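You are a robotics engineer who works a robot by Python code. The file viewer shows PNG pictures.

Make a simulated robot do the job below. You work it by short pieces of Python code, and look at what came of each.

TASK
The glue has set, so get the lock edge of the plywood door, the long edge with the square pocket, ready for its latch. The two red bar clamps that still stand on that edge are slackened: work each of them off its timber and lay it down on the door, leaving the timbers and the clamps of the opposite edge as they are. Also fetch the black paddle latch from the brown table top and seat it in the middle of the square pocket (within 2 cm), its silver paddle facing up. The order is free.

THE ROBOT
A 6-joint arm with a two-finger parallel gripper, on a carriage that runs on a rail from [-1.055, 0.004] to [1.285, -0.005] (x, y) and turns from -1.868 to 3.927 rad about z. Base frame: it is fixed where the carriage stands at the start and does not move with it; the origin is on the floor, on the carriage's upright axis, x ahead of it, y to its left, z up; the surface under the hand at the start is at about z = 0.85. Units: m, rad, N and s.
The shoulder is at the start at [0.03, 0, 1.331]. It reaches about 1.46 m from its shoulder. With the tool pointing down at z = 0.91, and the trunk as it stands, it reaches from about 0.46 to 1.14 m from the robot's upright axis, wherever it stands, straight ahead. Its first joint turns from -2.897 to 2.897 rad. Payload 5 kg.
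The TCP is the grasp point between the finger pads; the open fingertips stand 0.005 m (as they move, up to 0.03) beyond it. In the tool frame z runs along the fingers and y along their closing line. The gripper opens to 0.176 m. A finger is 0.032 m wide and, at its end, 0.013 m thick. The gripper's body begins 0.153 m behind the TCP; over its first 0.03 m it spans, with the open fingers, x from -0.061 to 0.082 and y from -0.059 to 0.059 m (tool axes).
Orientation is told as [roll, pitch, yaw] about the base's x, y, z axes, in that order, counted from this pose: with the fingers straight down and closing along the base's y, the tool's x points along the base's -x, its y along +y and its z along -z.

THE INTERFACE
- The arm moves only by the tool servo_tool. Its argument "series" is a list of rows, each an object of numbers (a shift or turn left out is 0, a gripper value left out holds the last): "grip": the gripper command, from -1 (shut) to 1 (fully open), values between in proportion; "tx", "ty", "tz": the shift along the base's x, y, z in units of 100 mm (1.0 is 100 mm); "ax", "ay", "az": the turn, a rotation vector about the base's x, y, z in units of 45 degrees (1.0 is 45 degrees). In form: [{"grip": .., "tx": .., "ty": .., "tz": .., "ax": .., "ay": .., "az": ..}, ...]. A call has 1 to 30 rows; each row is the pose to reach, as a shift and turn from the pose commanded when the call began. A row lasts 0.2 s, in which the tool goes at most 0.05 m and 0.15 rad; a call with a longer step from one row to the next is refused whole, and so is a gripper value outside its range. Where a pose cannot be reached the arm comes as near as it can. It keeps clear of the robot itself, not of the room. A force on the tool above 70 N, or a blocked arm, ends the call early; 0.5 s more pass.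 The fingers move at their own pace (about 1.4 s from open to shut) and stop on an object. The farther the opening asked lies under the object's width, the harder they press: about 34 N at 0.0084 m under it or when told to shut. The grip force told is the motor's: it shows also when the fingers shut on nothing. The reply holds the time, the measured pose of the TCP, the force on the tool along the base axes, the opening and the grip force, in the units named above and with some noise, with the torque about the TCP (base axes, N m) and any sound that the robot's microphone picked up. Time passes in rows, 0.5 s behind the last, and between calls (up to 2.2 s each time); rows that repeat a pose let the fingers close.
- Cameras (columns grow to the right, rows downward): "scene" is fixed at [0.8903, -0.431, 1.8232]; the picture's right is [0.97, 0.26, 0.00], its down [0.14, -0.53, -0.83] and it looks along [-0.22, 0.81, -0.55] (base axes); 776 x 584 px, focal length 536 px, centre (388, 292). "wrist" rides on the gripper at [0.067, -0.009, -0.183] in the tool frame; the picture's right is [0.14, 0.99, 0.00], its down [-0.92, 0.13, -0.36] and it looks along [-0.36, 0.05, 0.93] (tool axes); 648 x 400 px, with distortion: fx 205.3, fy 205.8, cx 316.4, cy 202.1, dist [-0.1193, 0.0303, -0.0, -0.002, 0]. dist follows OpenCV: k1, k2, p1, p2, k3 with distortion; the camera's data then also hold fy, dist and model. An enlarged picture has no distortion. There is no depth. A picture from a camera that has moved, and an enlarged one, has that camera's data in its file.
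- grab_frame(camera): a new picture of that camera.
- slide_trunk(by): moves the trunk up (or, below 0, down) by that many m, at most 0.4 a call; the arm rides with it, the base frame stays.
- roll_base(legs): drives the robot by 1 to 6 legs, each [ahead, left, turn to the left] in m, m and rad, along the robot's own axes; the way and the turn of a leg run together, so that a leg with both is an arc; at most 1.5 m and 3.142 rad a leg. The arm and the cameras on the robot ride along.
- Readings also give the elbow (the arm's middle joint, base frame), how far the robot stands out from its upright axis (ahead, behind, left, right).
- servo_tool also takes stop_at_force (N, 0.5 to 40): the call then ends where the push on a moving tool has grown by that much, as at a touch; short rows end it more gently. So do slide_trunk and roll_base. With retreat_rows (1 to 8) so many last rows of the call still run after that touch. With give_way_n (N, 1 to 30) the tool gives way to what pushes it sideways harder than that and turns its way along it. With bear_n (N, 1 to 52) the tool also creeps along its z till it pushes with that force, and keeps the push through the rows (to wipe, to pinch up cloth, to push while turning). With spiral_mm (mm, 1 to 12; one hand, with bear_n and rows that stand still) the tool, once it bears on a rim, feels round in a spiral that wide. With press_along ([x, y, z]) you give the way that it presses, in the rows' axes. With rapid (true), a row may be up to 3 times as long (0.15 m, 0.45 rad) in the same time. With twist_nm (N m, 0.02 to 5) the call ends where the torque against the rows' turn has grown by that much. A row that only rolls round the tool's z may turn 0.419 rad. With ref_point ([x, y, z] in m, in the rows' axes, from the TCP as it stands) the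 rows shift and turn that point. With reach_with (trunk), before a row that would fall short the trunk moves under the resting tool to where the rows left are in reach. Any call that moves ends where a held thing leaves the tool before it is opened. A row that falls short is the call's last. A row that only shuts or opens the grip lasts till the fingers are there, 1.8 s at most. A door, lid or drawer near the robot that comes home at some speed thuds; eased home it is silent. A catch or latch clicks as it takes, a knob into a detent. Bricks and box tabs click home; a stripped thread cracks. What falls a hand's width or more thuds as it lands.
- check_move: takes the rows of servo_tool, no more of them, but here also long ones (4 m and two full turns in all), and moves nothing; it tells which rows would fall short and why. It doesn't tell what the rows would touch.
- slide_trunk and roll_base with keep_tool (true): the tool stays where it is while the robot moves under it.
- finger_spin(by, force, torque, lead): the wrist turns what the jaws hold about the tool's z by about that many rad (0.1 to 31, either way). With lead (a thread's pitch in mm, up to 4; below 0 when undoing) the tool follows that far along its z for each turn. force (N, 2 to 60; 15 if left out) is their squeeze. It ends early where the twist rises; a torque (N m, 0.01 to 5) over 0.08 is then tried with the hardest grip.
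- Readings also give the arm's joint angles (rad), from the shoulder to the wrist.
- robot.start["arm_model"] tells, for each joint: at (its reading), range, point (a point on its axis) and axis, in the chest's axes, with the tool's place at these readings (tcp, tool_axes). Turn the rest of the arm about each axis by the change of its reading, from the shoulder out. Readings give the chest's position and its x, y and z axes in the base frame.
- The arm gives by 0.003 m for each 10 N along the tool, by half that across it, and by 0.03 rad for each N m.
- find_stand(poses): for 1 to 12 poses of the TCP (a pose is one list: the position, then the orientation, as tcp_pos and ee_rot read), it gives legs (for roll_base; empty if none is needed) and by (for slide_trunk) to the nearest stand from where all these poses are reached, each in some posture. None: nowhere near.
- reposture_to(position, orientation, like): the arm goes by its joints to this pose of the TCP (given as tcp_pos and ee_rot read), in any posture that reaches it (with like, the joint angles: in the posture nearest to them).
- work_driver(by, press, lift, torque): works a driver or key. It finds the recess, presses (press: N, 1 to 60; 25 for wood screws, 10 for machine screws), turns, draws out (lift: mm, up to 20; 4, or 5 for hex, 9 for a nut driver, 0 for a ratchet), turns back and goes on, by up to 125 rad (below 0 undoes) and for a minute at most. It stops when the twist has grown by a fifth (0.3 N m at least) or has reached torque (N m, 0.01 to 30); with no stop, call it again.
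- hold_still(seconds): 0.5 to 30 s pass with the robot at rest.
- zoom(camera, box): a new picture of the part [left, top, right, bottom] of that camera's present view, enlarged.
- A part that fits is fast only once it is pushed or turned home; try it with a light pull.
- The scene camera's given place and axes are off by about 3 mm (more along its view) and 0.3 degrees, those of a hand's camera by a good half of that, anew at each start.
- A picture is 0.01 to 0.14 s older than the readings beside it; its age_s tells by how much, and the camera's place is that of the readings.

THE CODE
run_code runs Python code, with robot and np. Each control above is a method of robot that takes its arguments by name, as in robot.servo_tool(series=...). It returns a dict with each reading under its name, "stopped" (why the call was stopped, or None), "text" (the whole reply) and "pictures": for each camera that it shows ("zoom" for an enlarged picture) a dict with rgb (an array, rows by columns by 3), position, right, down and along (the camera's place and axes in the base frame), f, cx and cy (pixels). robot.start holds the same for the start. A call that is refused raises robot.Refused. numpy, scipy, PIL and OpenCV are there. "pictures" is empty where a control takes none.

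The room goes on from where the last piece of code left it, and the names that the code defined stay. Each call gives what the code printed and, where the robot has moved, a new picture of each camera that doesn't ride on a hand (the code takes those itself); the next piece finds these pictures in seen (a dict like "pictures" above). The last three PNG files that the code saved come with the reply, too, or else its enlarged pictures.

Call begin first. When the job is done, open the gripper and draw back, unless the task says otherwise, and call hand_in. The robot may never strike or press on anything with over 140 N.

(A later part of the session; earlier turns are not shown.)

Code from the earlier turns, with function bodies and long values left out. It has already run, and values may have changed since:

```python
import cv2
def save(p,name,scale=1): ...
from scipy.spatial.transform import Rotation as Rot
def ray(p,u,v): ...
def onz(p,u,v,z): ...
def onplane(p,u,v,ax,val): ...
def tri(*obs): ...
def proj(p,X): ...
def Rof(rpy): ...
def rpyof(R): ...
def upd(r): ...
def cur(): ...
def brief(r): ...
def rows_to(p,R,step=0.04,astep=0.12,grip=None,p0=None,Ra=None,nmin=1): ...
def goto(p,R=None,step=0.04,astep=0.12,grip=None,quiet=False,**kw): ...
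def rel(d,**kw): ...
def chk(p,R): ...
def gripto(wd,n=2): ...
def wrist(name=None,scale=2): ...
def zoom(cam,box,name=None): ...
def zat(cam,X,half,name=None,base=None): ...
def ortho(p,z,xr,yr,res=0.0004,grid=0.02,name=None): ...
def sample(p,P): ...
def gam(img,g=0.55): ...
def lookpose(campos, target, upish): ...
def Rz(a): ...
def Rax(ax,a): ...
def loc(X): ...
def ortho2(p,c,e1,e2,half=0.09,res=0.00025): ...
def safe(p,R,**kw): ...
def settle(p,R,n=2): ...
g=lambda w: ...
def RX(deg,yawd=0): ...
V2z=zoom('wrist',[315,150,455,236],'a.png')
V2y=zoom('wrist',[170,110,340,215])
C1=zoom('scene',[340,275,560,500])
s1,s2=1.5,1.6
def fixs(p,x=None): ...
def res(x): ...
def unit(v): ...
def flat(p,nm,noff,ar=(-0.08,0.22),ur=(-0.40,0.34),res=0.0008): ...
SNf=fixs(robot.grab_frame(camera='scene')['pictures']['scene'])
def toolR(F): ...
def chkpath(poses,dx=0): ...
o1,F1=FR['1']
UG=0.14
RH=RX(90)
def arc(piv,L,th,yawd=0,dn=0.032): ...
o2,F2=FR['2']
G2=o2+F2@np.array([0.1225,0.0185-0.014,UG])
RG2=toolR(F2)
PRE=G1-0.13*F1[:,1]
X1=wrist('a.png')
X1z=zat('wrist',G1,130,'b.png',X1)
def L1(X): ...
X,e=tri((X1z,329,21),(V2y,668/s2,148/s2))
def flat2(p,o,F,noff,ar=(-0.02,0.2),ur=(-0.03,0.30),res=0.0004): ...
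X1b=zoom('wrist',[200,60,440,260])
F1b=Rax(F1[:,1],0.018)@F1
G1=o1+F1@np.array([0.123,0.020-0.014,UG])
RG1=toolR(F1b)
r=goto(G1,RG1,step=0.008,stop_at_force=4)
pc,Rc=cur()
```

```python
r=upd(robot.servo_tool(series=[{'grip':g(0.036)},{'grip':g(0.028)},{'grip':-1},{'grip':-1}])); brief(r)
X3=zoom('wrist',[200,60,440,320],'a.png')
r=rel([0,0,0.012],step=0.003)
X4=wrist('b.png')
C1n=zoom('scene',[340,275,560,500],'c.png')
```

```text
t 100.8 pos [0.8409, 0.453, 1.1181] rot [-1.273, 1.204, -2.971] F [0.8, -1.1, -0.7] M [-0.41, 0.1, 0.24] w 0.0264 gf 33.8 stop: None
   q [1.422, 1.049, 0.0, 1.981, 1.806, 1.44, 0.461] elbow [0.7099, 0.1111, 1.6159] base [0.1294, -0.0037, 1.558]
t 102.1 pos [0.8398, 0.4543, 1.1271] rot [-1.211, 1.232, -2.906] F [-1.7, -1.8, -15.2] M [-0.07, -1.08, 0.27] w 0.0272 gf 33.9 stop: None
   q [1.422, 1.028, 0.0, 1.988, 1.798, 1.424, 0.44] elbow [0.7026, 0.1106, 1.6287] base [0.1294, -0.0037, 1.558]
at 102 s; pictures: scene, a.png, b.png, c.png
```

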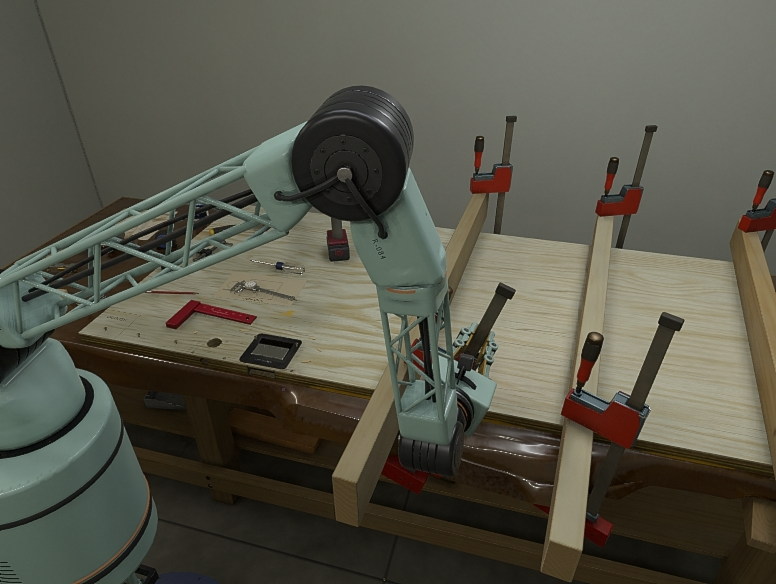

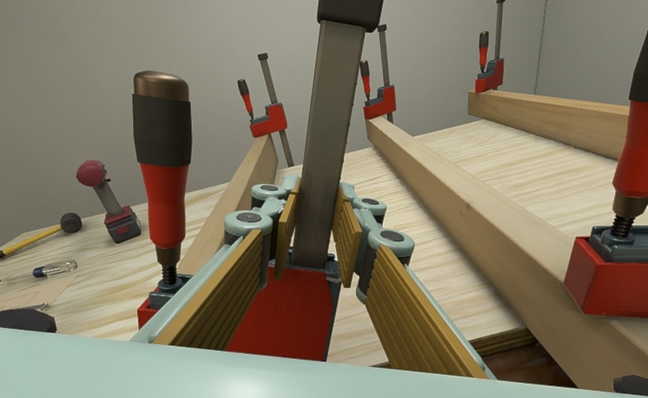

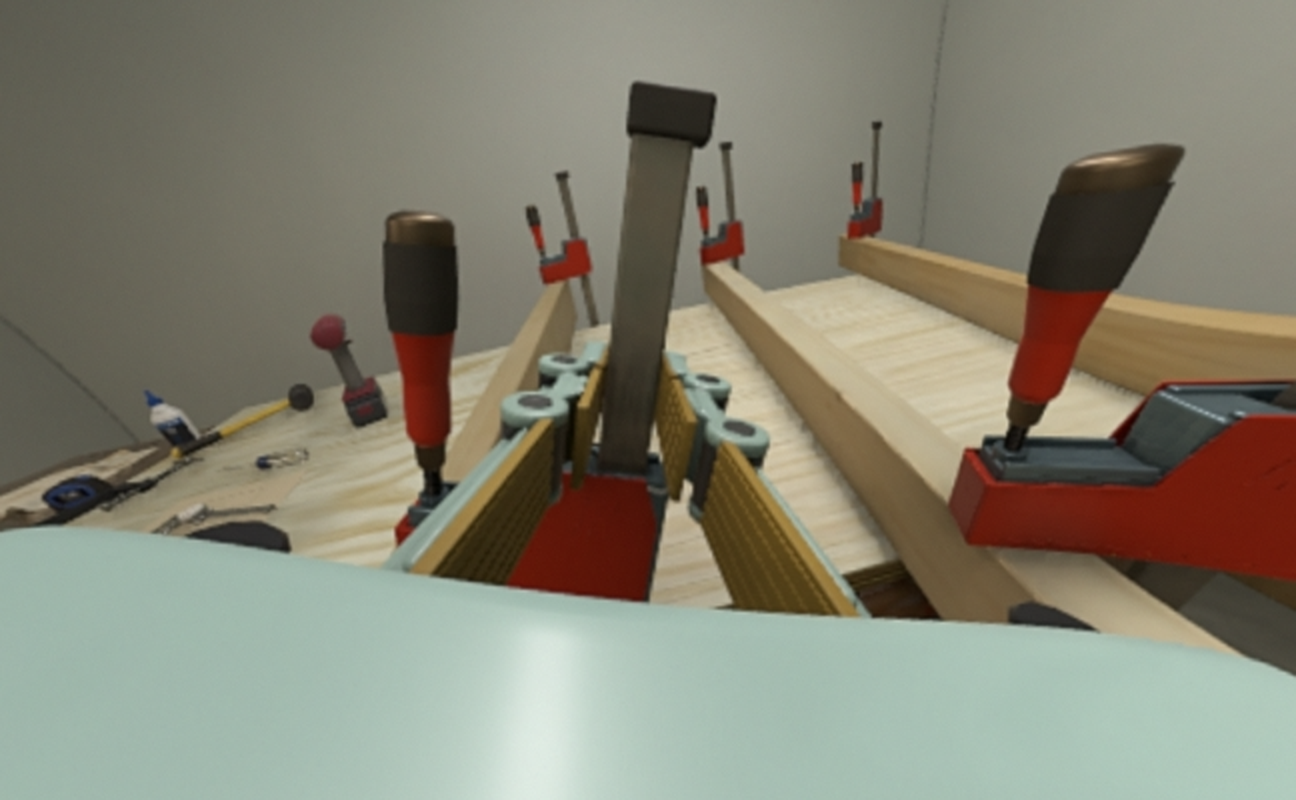

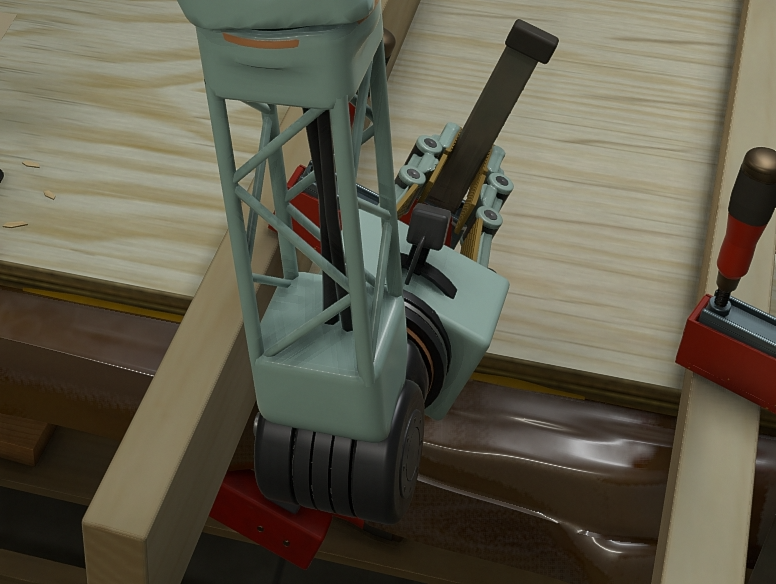

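```python
r=rel([0.035,-0.03,0.012],step=0.008,stop_at_force=10)
if not r['stopped']:
    r=goto([0.885,0.39,1.155],RH,step=0.008,astep=0.04,stop_at_force=10)
h=upd(robot.hold_still(seconds=0.5)); brief(h)
X4=wrist('b.png')
C1n=zoom('scene',[340,265,580,520],'c.png')
```

```text
t 104.7 pos [0.8763, 0.4258, 1.1435] rot [-1.269, 1.213, -2.961] F [-0.2, -0.6, -21.2] M [-0.32, -1.35, 0.09] w 0.0344 gf 33.6 stop: None
   q [1.471, 1.025, 0.0, 1.918, 1.742, 1.431, 0.539] elbow [0.7036, 0.0802, 1.6279] base [0.1294, -0.0037, 1.558]
t 107.2 pos [0.8858, 0.3882, 1.1529] rot [-1.571, 1.555, 3.136] F [0.8, 0.9, -21.8] M [-0.42, -0.67, -0.06] w 0.0267 gf 33.6 stop: None
   q [1.529, 1.079, 0.0, 1.812, 1.607, 1.562, 0.267] elbow [0.7271, 0.0502, 1.5983] base [0.1294, -0.0037, 1.558]
t 107.7 pos [0.8861, 0.3884, 1.1528] rot [-1.594, 1.562, 3.116] F [0.0, 0.2, -20.4] M [-0.25, -0.98, -0.07] w 0.0267 gf 33.4 stop: None
   q [1.529, 1.079, 0.0, 1.81, 1.606, 1.562, 0.258] elbow [0.7214, 0.0489, 1.5959] base [0.1294, -0.0037, 1.558]
at 108 s; pictures: scene, b.png, c.png
```

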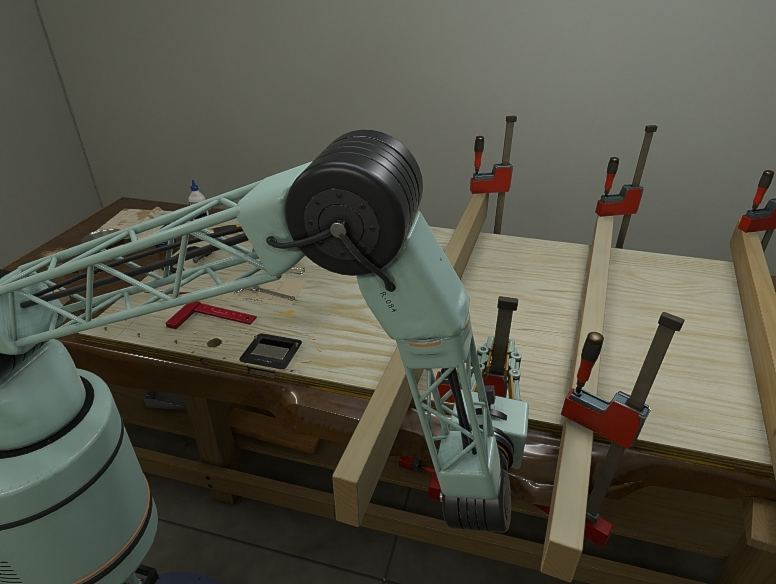

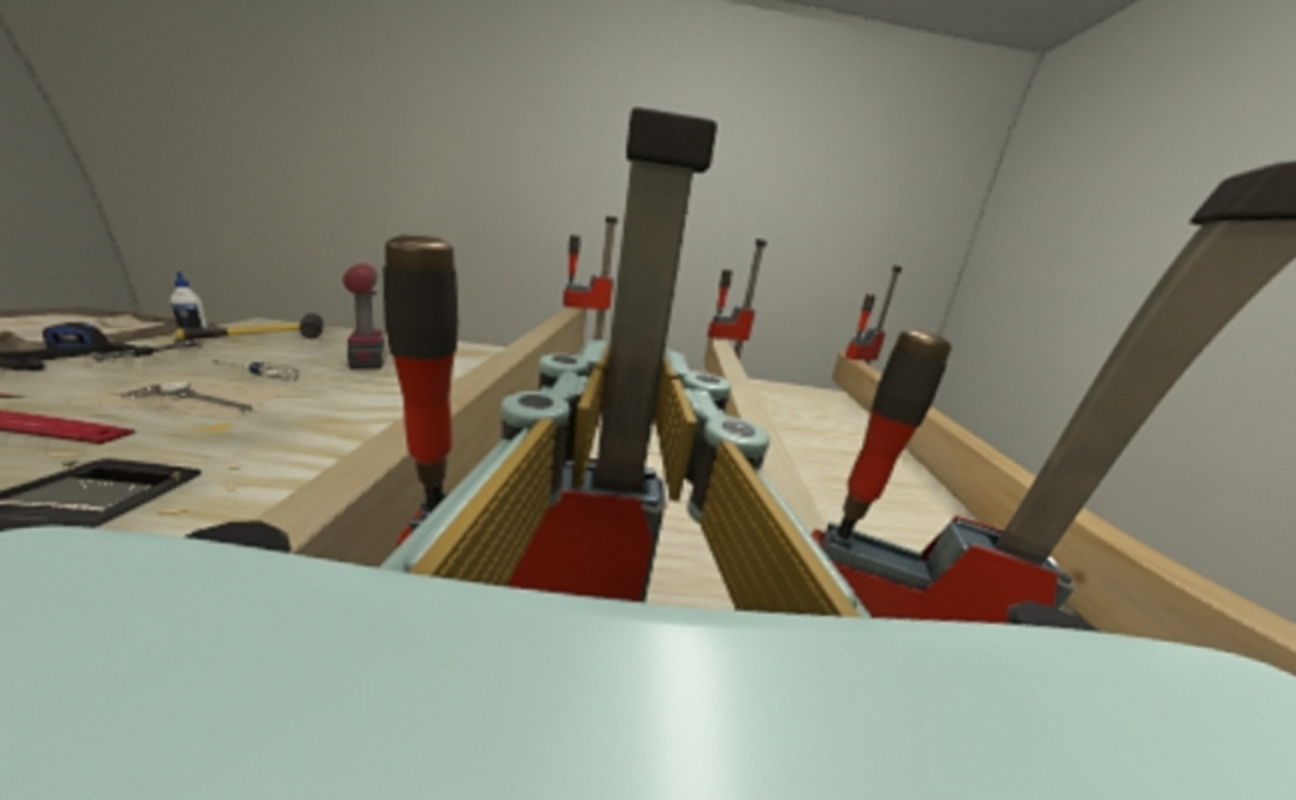

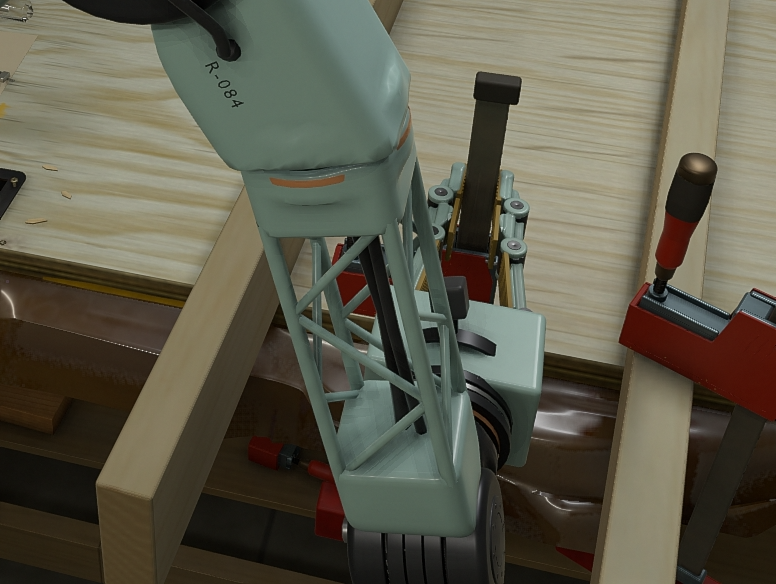

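```python
def smooth(p,R,vmax=0.02,amax=0.05,check=True,**kw):
    p0,Ra=cur(); d=np.array(p,float)-p0
    rv=Rot.from_matrix(R@Ra.T).as_rotvec() if R is not None else np.zeros(3)
    n=int(min(30,max(4,np.ceil(1.5*max(np.linalg.norm(d)/vmax,np.linalg.norm(rv)/amax)))))
    rows=[]
    for i in range(1,n+1):
        t=i/n; s=3*t*t-2*t**3
        rows.append({k:float(v) for k,v in zip(('tx','ty','tz','ax','ay','az'),np.r_[d*s*10,rv*s/(np.pi/4)])})
    if check:
        t=robot.check_move(series=rows)['text']
        if 'every row' not in t: print('NOT RUN',t); raise RuntimeError
    r=upd(robot.servo_tool(series=rows,**kw)); brief(r); return r
def capview(name=None):
    z=zoom('wrist',[170,20,430,300],name); return z
def capu():
    # lower edge of the cap and top of red head, in tool x (bar plane taken at tool z=0.014)
    p=wrist(); pc,Rc=cur()
    U=np.arange(-0.14,0.16,0.0005); P=pc+U[:,None]*Rc[:,0]+0.007*Rc[:,2]+0.015*Rc[:,1]
    return p
Y0=capview('a.png')
smooth([0.885,0.37,1.20],None,vmax=0.012)
smooth([0.885,0.37,1.575],None,vmax=0.022)
Y1=capview('b.png')
```

```text
t 109.5 pos [0.8836, 0.3697, 1.2012] rot [-1.968, 1.56, 2.745] F [0.2, -0.3, -21.0] M [-0.24, -0.78, -0.02] w 0.0267 gf 33.6 stop: None
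   q [1.553, 1.011, 0.0, 1.834, 1.581, 1.573, 0.304] elbow [0.7029, 0.0319, 1.6381] base [0.1294, -0.0037, 1.558]
t 115.0 pos [0.886, 0.3693, 1.5743] rot [-1.304, 1.554, -2.874] F [-0.3, -0.4, -20.8] M [-0.63, -0.57, 0.1] w 0.0267 gf 33.7 stop: None
   q [1.553, 0.553, 0.0, 1.759, 1.573, 1.564, 0.845] elbow [0.5113, 0.0307, 1.8598] base [0.1294, -0.0037, 1.558]
at 115 s; pictures: scene, a.png, b.png
```

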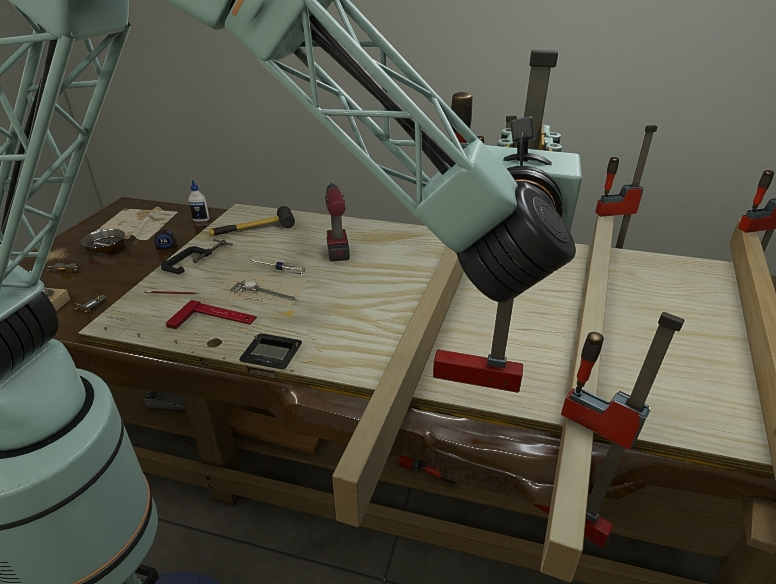

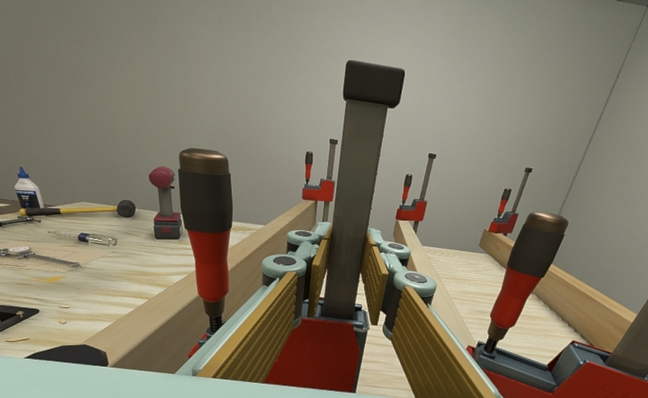

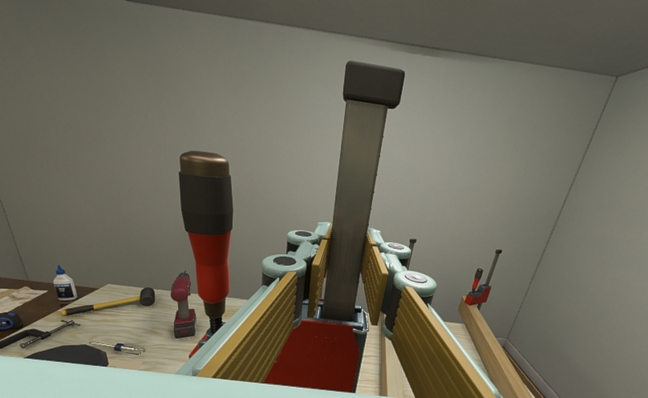

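```python
print('foot',onplane(SNf,433,377,1,0.365).round(3),onplane(SNf,521,392,1,0.365).round(3))
smooth([0.545,0.522,1.575],RH,vmax=0.022)
smooth([0.545,0.522,1.42],RH,vmax=0.018)
Y2=capview('a.png')
SF=fixs(zoom('scene',[260,260,460,410],'b.png'))
```

```text
foot [0.764 0.365 1.083] [0.938 0.365 1.084]
t 121.1 pos [0.5453, 0.5241, 1.5747] rot [-0.561, 1.562, -2.127] F [-0.7, -1.6, -20.8] M [-0.55, -0.46, 0.01] w 0.0267 gf 33.8 stop: None
   q [1.194, 0.19, 0.0, 2.416, 1.883, 1.381, 0.511] elbow [0.2838, 0.0914, 1.9596] base [0.1294, -0.0037, 1.558]
t 124.4 pos [0.5449, 0.5209, 1.42] rot [2.362, 1.56, 0.788] F [-0.2, -0.1, -22.9] M [-0.57, -0.35, 0.16] w 0.0267 gf 33.8 stop: None
   q [1.196, 0.494, 0.0, 2.541, 1.939, 1.539, 0.093] elbow [0.4529, 0.1535, 1.8798] base [0.1294, -0.0037, 1.558]
at 124 s; pictures: scene, a.png, b.png
```

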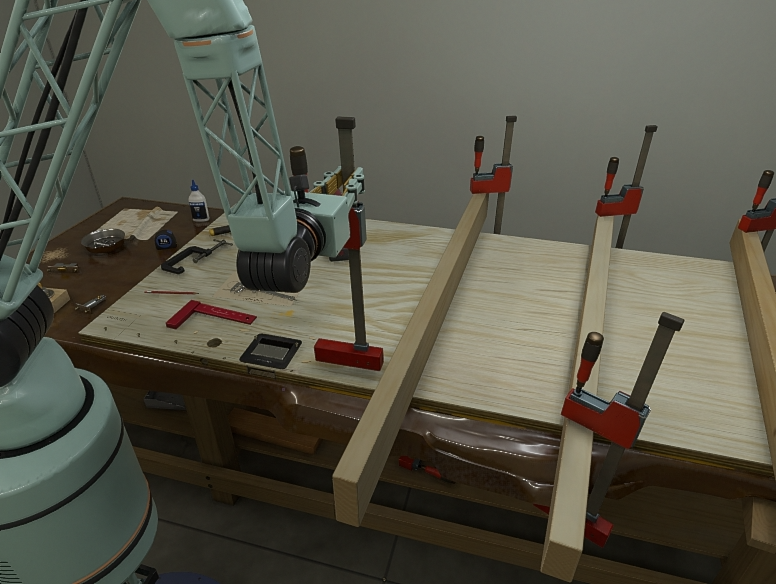

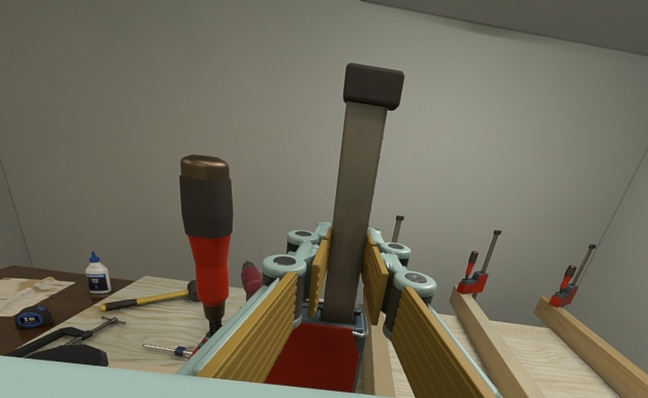

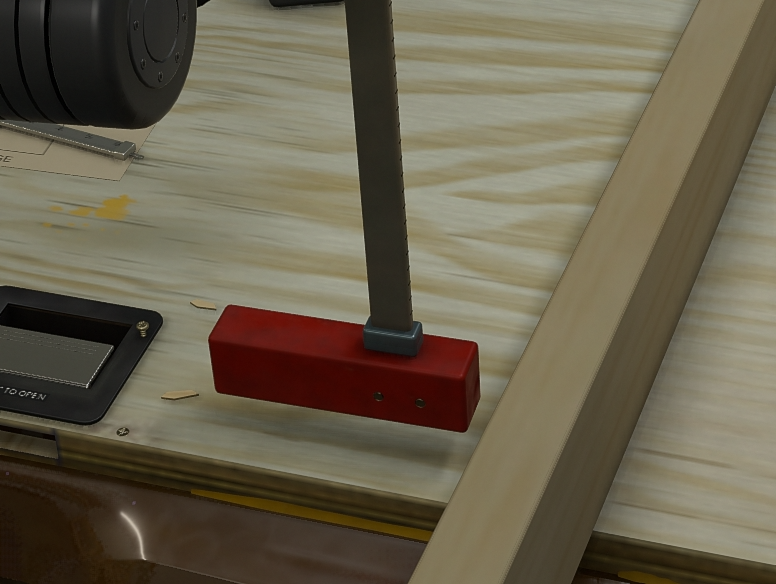

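```python
r=rel([0,0.006,-0.05],step=0.004,stop_at_force=8)
print(r['text'][-400:])
SF=fixs(zoom('scene',[260,260,460,410],'b.png'))
Y2=capview('a.png')
```

```text
t 127.0 pos [0.5447, 0.5256, 1.39] rot [2.673, 1.559, 1.096] F [2.7, 0.7, -16.4] M [-0.06, -0.58, 0.05] w 0.0267 gf 33.5 stop: stopped in row 10: the force on the tool changed by as much as was asked; the commanded pose now lies on the row's line, as far along as the tool got
   q [1.187, 0.567, 0.0, 2.55, 1.953, 1.574, 0.017] elbow [0.4897, 0.1742, 1.8545] base [0.1294, -0.0037, 1.558]
ravel left (down, up): [-0.298, 0.052]
robot x, y, heading: [0.1294, -0.0037, 1.558]
stands out: [0.559, 0.247, 1.415, 1.387]
chest position: [0.1305, 0.0012, 1.3304]
chest axes: [[0.0091, 1.0, -0.0005], [-1.0, 0.0091, 0.0003], [0.0003, 0.0005, 1.0]]
stopped in row 10: the force on the tool changed by as much as was asked; the commanded pose now lies on the row's line, as far along as the tool got
at 127 s; pictures: scene, b.png, a.png
```

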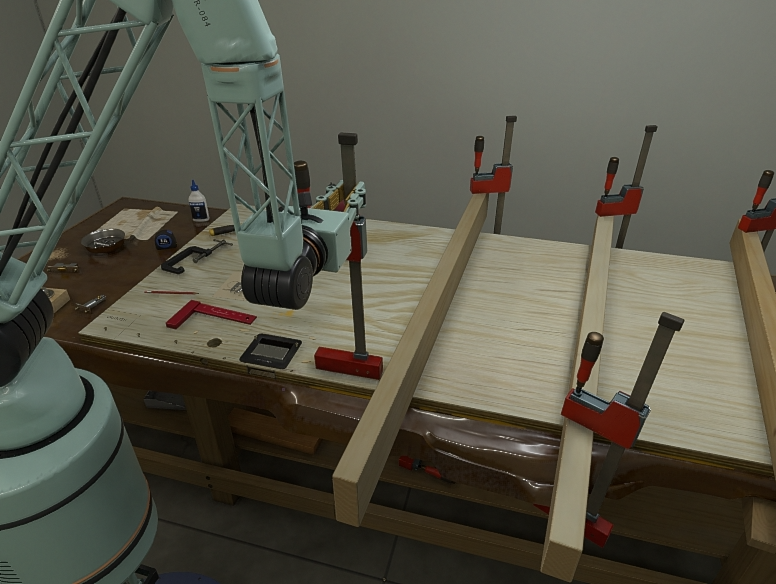

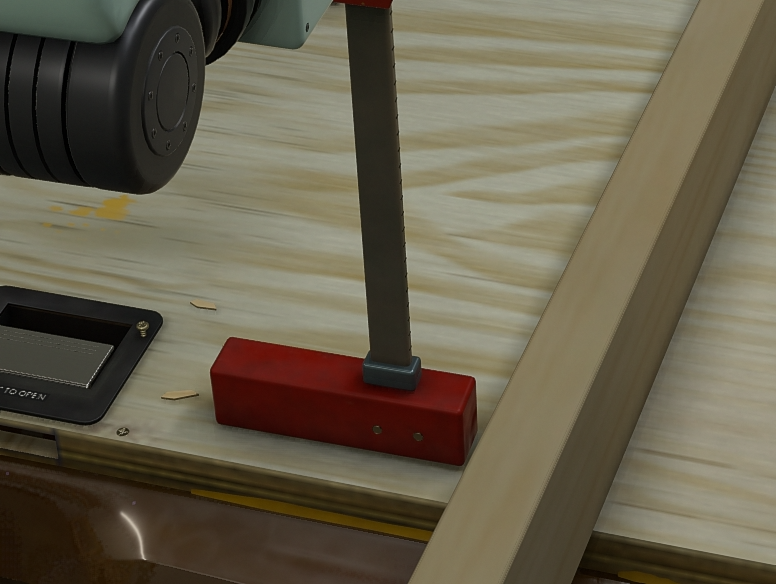

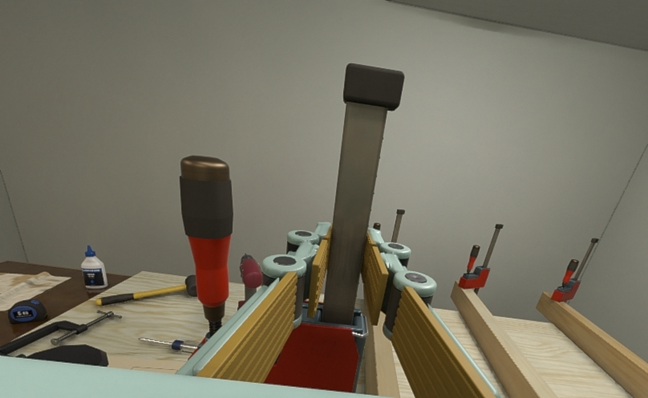

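```python
f1,f2=onz(SF,217,423,0.885),onz(SF,463,466,0.885); print(f1.round(4),f2.round(4))
pc,Rc=cur()
PIV=np.array([pc[0],(f1[1]+f2[1])/2+0.036,0.885]); print(PIV,PIV-pc)
def arcrows(piv,deg,n,ax=(1,0,0),dz=0,ease=True):
    p0,_=cur(); rows=[]
    for i in range(1,n+1):
        t=i/n; s=(3*t*t-2*t**3) if ease else t
        a=-np.radians(deg)*s; Q=Rax(ax,a); d=piv+Q@(p0-piv)-p0+np.array([0,0,dz*s]); rv=unit(ax)*a/(np.pi/4)
        rows.append({k:float(v) for k,v in zip(('tx','ty','tz','ax','ay','az'),np.r_[d*10,rv])})
    return rows
print(robot.check_move(series=arcrows(PIV,90,15,ease=False))['text'])
r=upd(robot.servo_tool(series=arcrows(PIV,25,16,dz=-0.001))); brief(r)
SF=fixs(zoom('scene',[260,180,500,410],'b.png'))
Y2=capview('a.png')
```

```text
[0.4297 0.5315 0.885 ] [0.6011 0.5333 0.885 ]
[0.5447     0.56842362 0.885     ] [ 0.          0.04282362 -0.505     ]
every row is in reach
t 130.5 pos [0.5436, 0.7437, 1.3606] rot [0.008, 1.153, -1.55] F [2.9, 0.7, -5.7] M [-0.11, -0.38, 0.47] w 0.0262 gf 33.5 stop: None
   q [0.789, 0.457, 0.0, 2.204, 2.084, 0.864, 0.452] elbow [0.3644, 0.2586, 1.8928] base [0.1294, -0.0037, 1.558]
at 130 s; pictures: scene, b.png, a.png
```

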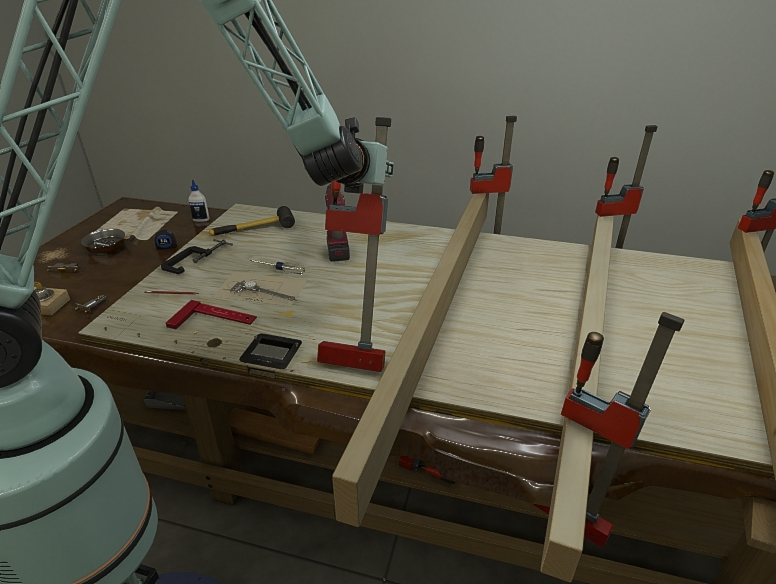

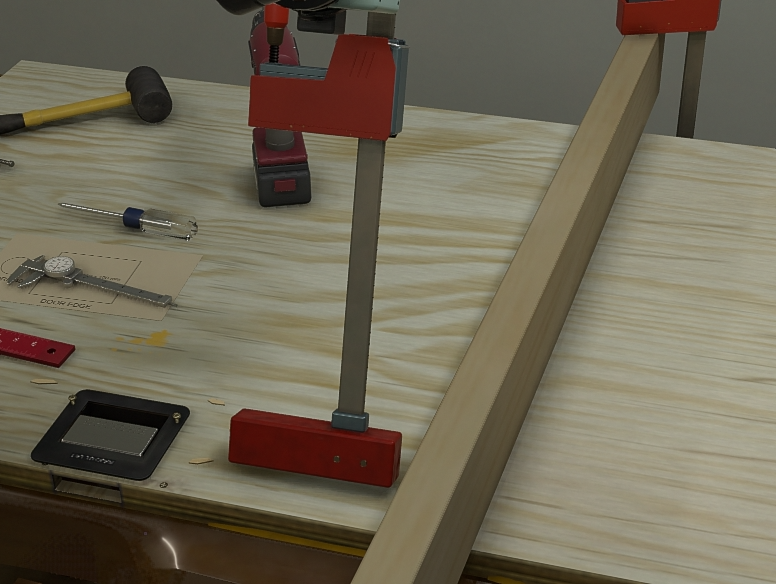

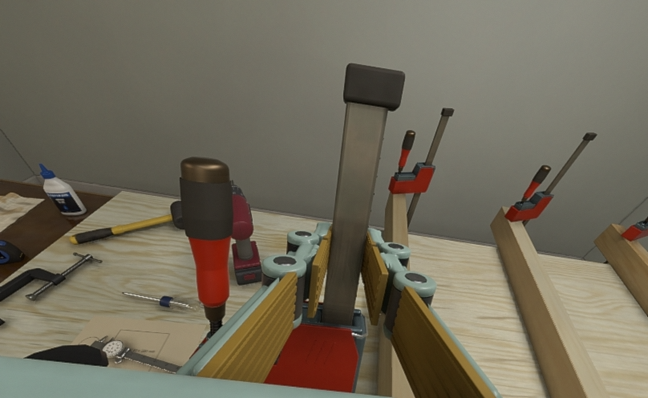

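```python
r=upd(robot.servo_tool(series=arcrows(PIV,30,18))); brief(r)
Y2=capview('a.png')
if not r['stopped'] and abs(r['width']-0.0265)<0.002 and r['gripper_force']>25:
    r=upd(robot.servo_tool(series=arcrows(PIV,25,16))); brief(r)
SF=fixs(zoom('scene',[290,200,530,400],'b.png'))
Y3=wrist('c.png')
```

```text
t 134.5 pos [0.5433, 0.9553, 1.2062] rot [-0.004, 0.623, -1.56] F [-2.7, -0.9, -9.7] M [-0.39, -0.18, 0.01] w 0.0262 gf 34.4 stop: None
   q [0.51, 0.75, 0.0, 1.597, 0.918, 0.386, 1.817] elbow [0.3661, 0.4419, 1.7735] base [0.1294, -0.0037, 1.558]
t 138.1 pos [0.5426, 1.056, 1.013] rot [-0.003, 0.183, -1.559] F [-0.1, -2.5, -11.4] M [0.05, 0.16, 0.14] w 0.0262 gf 33.7 stop: None
   q [0.398, 1.183, 0.0, 0.904, 0.099, 0.888, 2.669] elbow [0.3753, 0.5951, 1.5321] base [0.1294, -0.0037, 1.558]
at 138 s; pictures: scene, a.png, b.png, c.png
```

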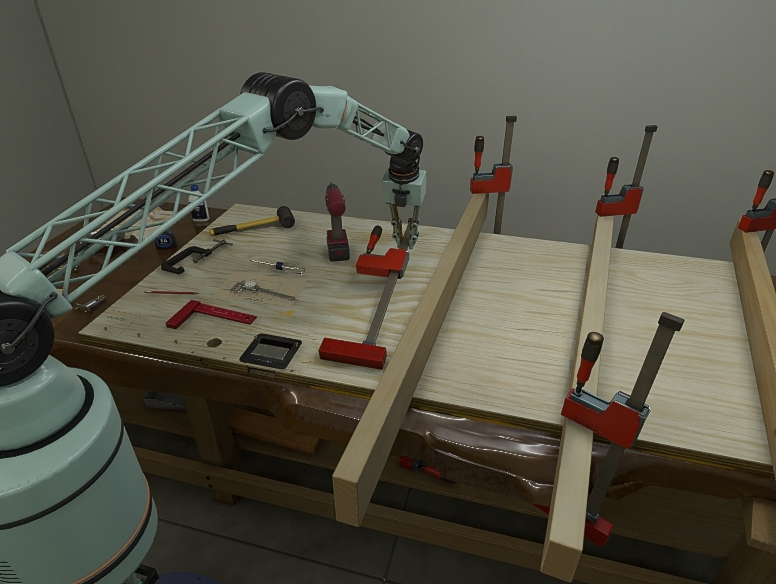

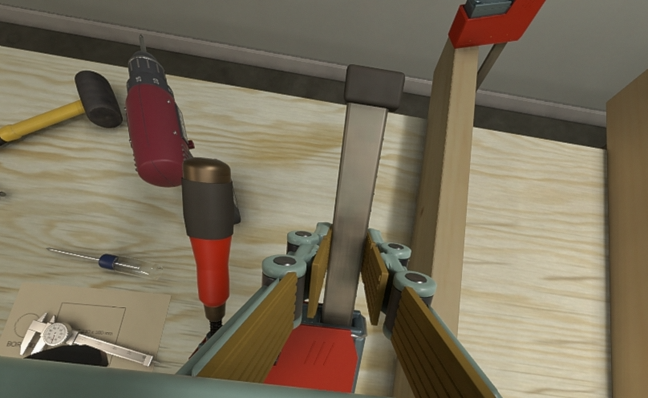

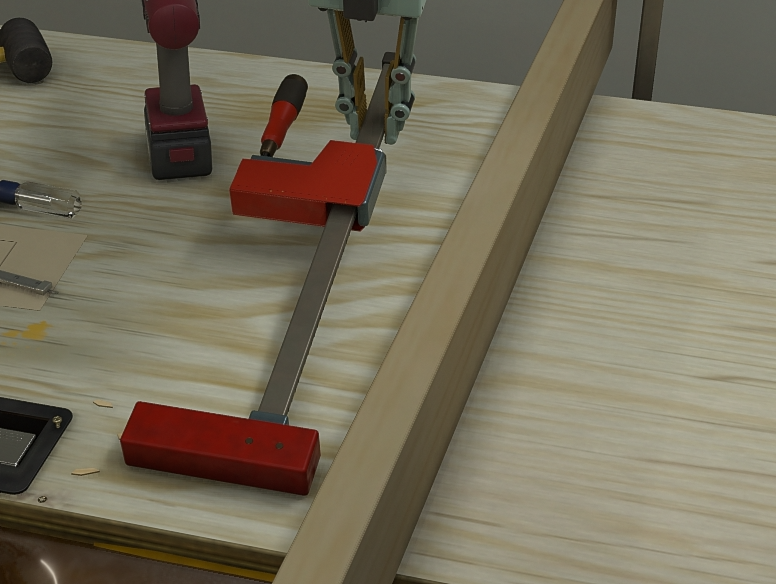

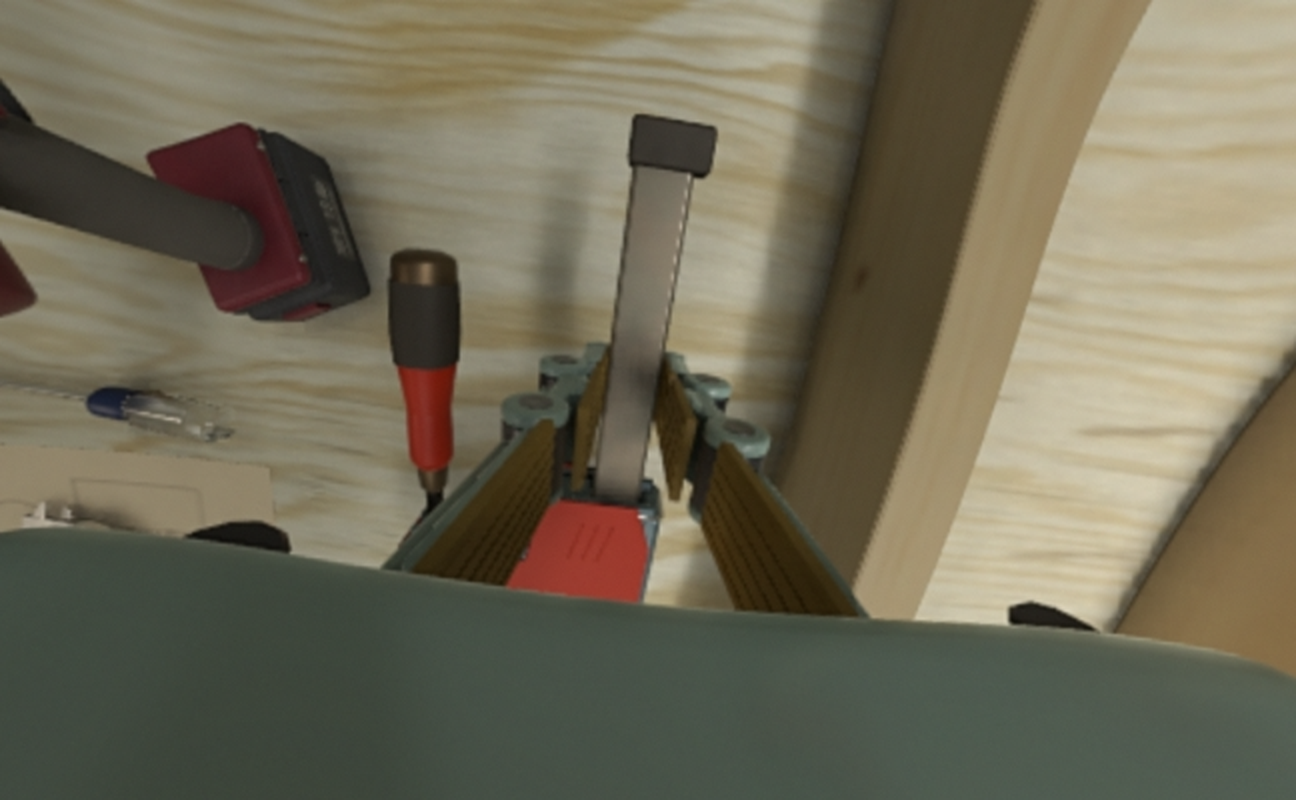

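```python
r=upd(robot.servo_tool(series=arcrows(PIV,8,9))); brief(r)
r=upd(robot.servo_tool(series=arcrows(PIV,2.3,10,dz=-0.012,ease=False),stop_at_force=11)); brief(r)
h=upd(robot.hold_still(seconds=0.5)); brief(h)
SF=fixs(zoom('scene',[310,210,470,330],'b.png'))
```

```text
t 140.5 pos [0.5431, 1.068, 0.9442] rot [0.0, 0.052, -1.561] F [0.2, -1.3, -10.2] M [0.34, 0.03, 0.03] w 0.0262 gf 34.0 stop: None
   q [0.375, 1.388, 0.0, 0.553, 0.021, 1.154, 2.74] elbow [0.3686, 0.6292, 1.4104] base [0.1294, -0.0037, 1.558]
t 143.2 pos [0.5428, 1.0703, 0.9165] rot [-0.001, 0.024, -1.56] F [-0.1, 2.1, -7.3] M [-0.23, -0.07, 0.05] w 0.0262 gf 33.8 stop: stopped in row 10: the force on the tool changed by as much as was asked; the commanded pose now lies on the row's line, as far along as the tool got
   q [0.372, 1.471, 0.0, 0.41, 0.01, 1.241, 2.747] elbow [0.3722, 0.6323, 1.3515] base [0.1294, -0.0037, 1.558]
t 143.8 pos [0.5433, 1.0702, 0.9165] rot [-0.003, 0.024, -1.561] F [-1.6, -2.1, -2.9] M [-0.47, 0.04, 0.01] w 0.0262 gf 33.3 stop: None
   q [0.372, 1.473, 0.0, 0.403, 0.01, 1.244, 2.749] elbow [0.3701, 0.6338, 1.3498] base [0.1294, -0.0037, 1.558]
at 144 s; pictures: scene, b.png
```

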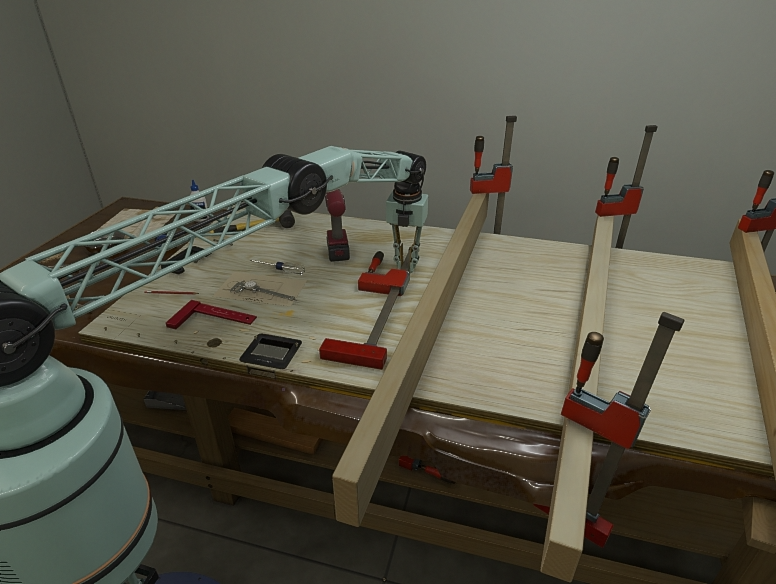

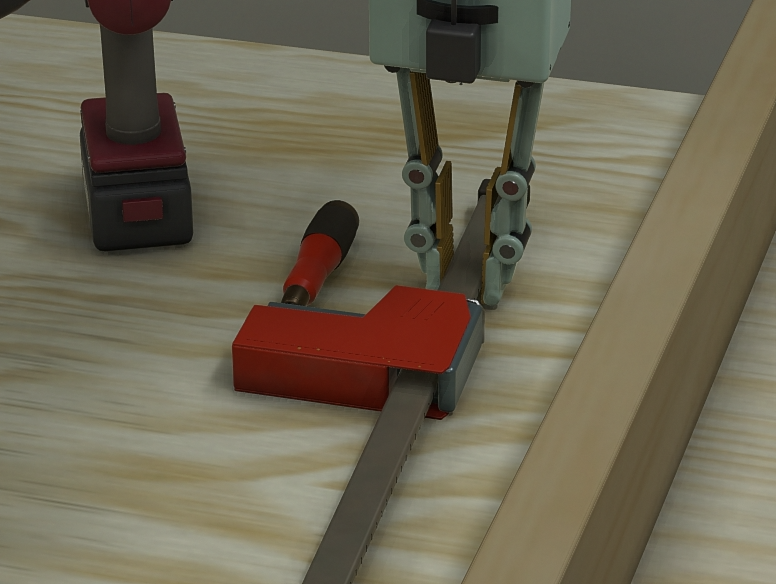

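```python
r=upd(robot.servo_tool(series=[{'grip':g(w)} for w in (0.03,0.04,0.06)])); brief(r)
r=rel([0,-0.005,0.07],step=0.02)
safe([0.55,0.95,1.16],RX(10),step=0.045,quiet=True)
Y3=wrist('a.png')
safe([0.65,0.6,1.42],RX(40),step=0.048,astep=0.14,quiet=True)
safe([0.76,0.28,1.42],RX(75),step=0.048,astep=0.14,quiet=True)
r=upd(robot.roll_base(legs=[[0,-0.32,0]])); brief(r)
Y4=wrist('b.png')
```

```text
t 145.6 pos [0.5445, 1.0713, 0.9152] rot [0.011, 0.013, -1.559] F [-0.2, -0.3, 0.0] M [-0.03, 0.02, -0.01] w 0.06 gf 0.0 stop: None
   q [0.37, 1.492, 0.0, 0.36, -0.002, 1.274, 2.751] elbow [0.3725, 0.6354, 1.3336] base [0.1294, -0.0037, 1.558]
t 146.8 pos [0.5433, 1.0653, 0.9874] rot [0.011, 0.015, -1.559] F [0.7, 0.5, -0.4] M [0.0, -0.03, -0.01] w 0.06 gf 0.1 stop: None
   q [0.37, 1.374, 0.0, 0.492, -0.002, 1.258, 2.751] elbow [0.3673, 0.6298, 1.4129] base [0.1294, -0.0037, 1.558]
t 155.6 pos [1.08, 0.2756, 1.421] rot [-0.015, 1.298, -1.577] F [-0.3, -0.2, -0.1] M [0.01, 0.0, 0.0] w 0.06 gf 0.1 stop: None
   q [1.676, 0.49, 0.0, 2.08, 1.321, 1.407, 0.579] elbow [0.7905, -0.0097, 1.8821] base [0.446, -0.0009, 1.564]
at 156 s; pictures: scene, a.png, b.png
```

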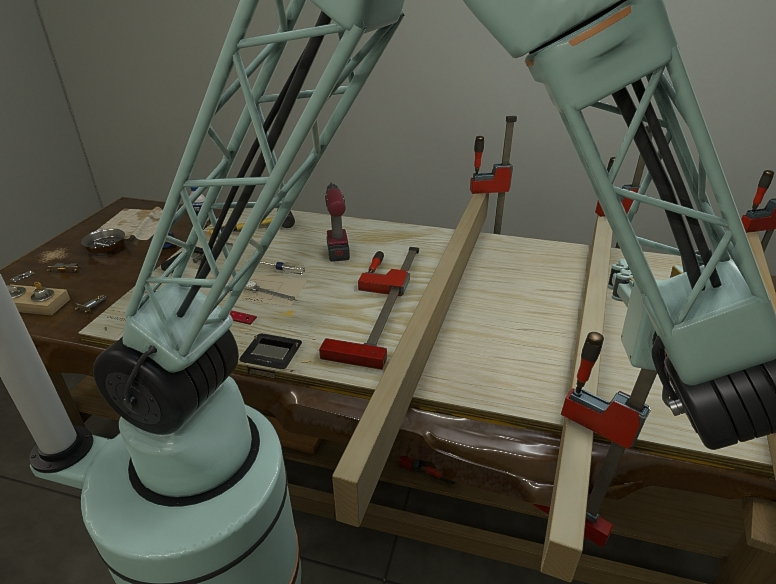

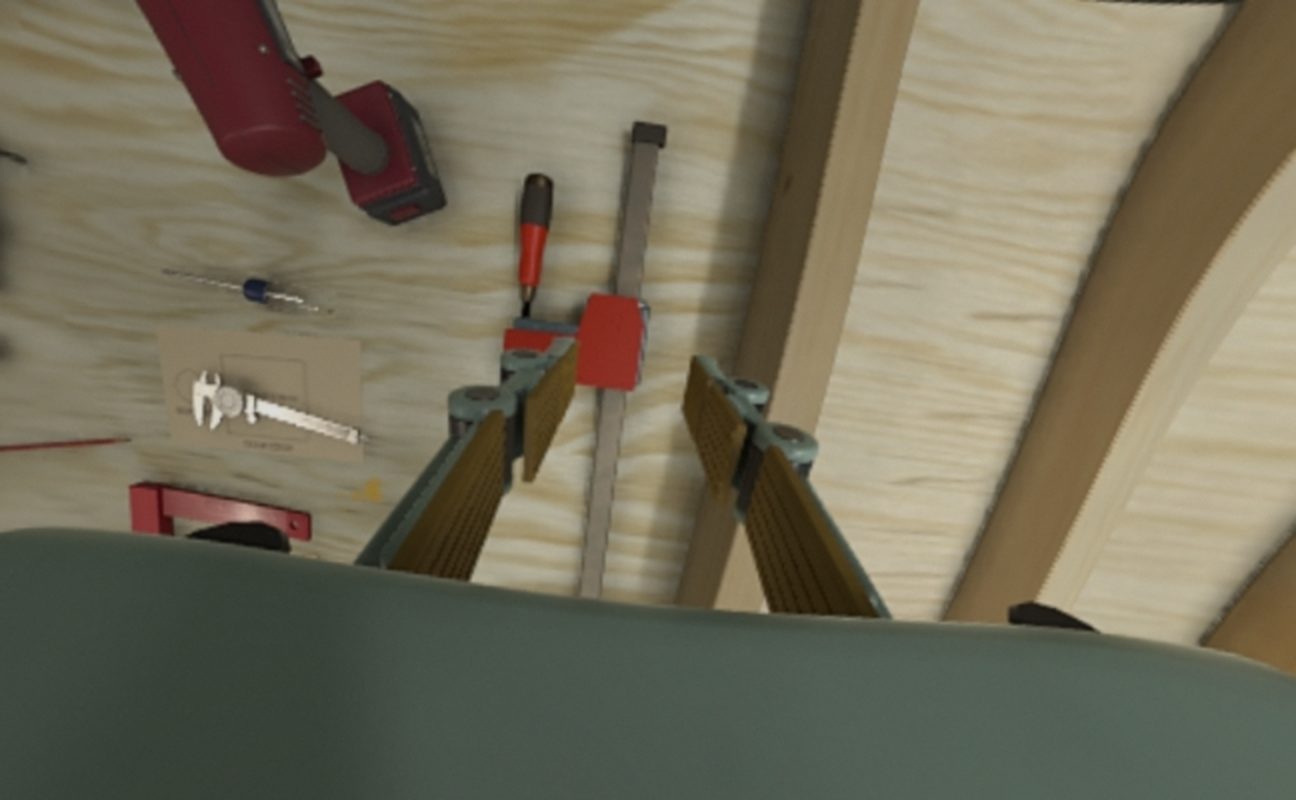

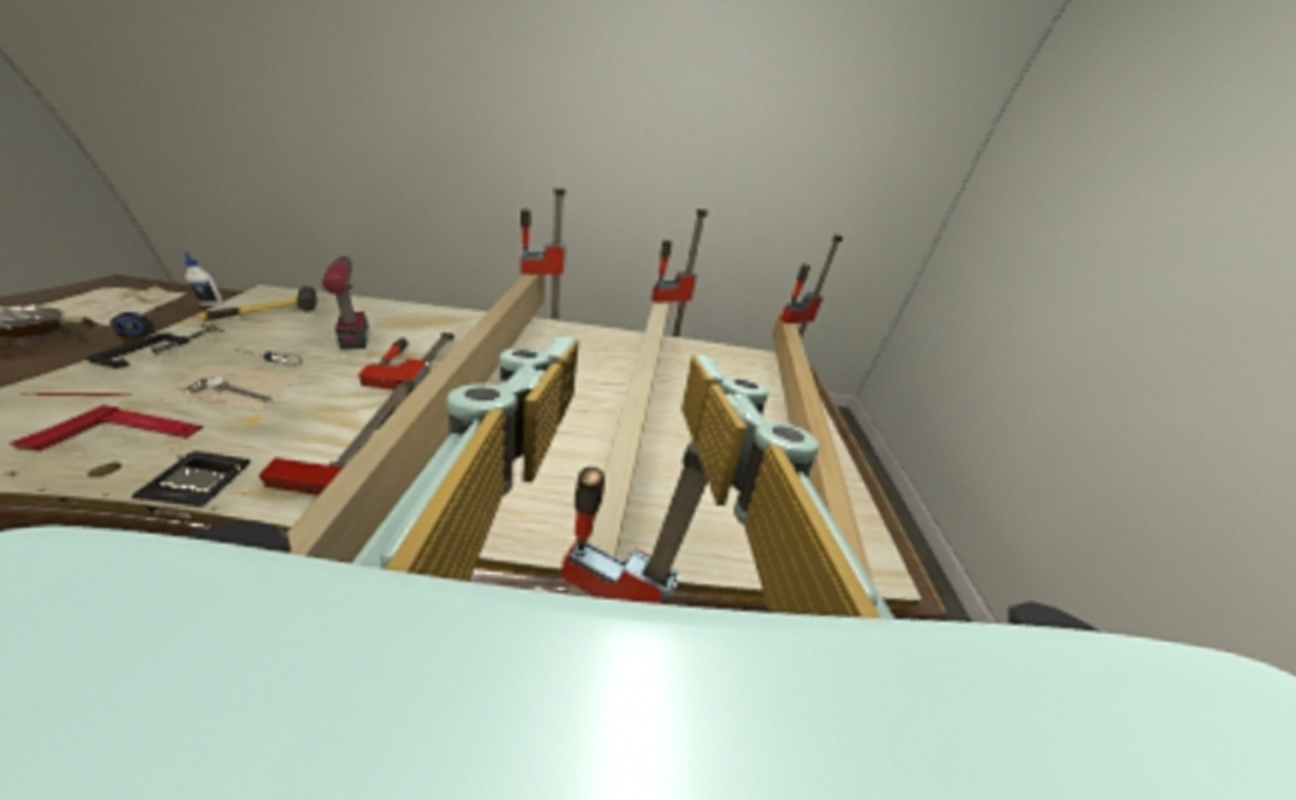

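```python
PRE=G2-0.12*F2[:,1]
safe(PRE,RG2,step=0.04)
X1=wrist('a.png')
X1b=zoom('wrist',[200,40,440,260],'b.png')
save(np.hstack([flat2(X1b,o2,F2,0.015,ur=(-0.03,0.32)),flat2(V2z,o2,F2,0.015,ur=(-0.03,0.32))]),'c.png')
```

```text
t 157.6 pos [1.0986, 0.2662, 1.1256] rot [-2.101, 1.541, 2.201] F [-0.5, -0.4, -0.4] M [-0.02, 0.01, -0.05] w 0.06 gf 0.1 stop: None
   q [1.693, 1.096, 0.0, 2.302, 1.84, 1.655, -0.222] elbow [1.0411, -0.049, 1.5864] base [0.4462, -0.0009, 1.564]
at 158 s; pictures: scene, a.png, b.png, c.png
```

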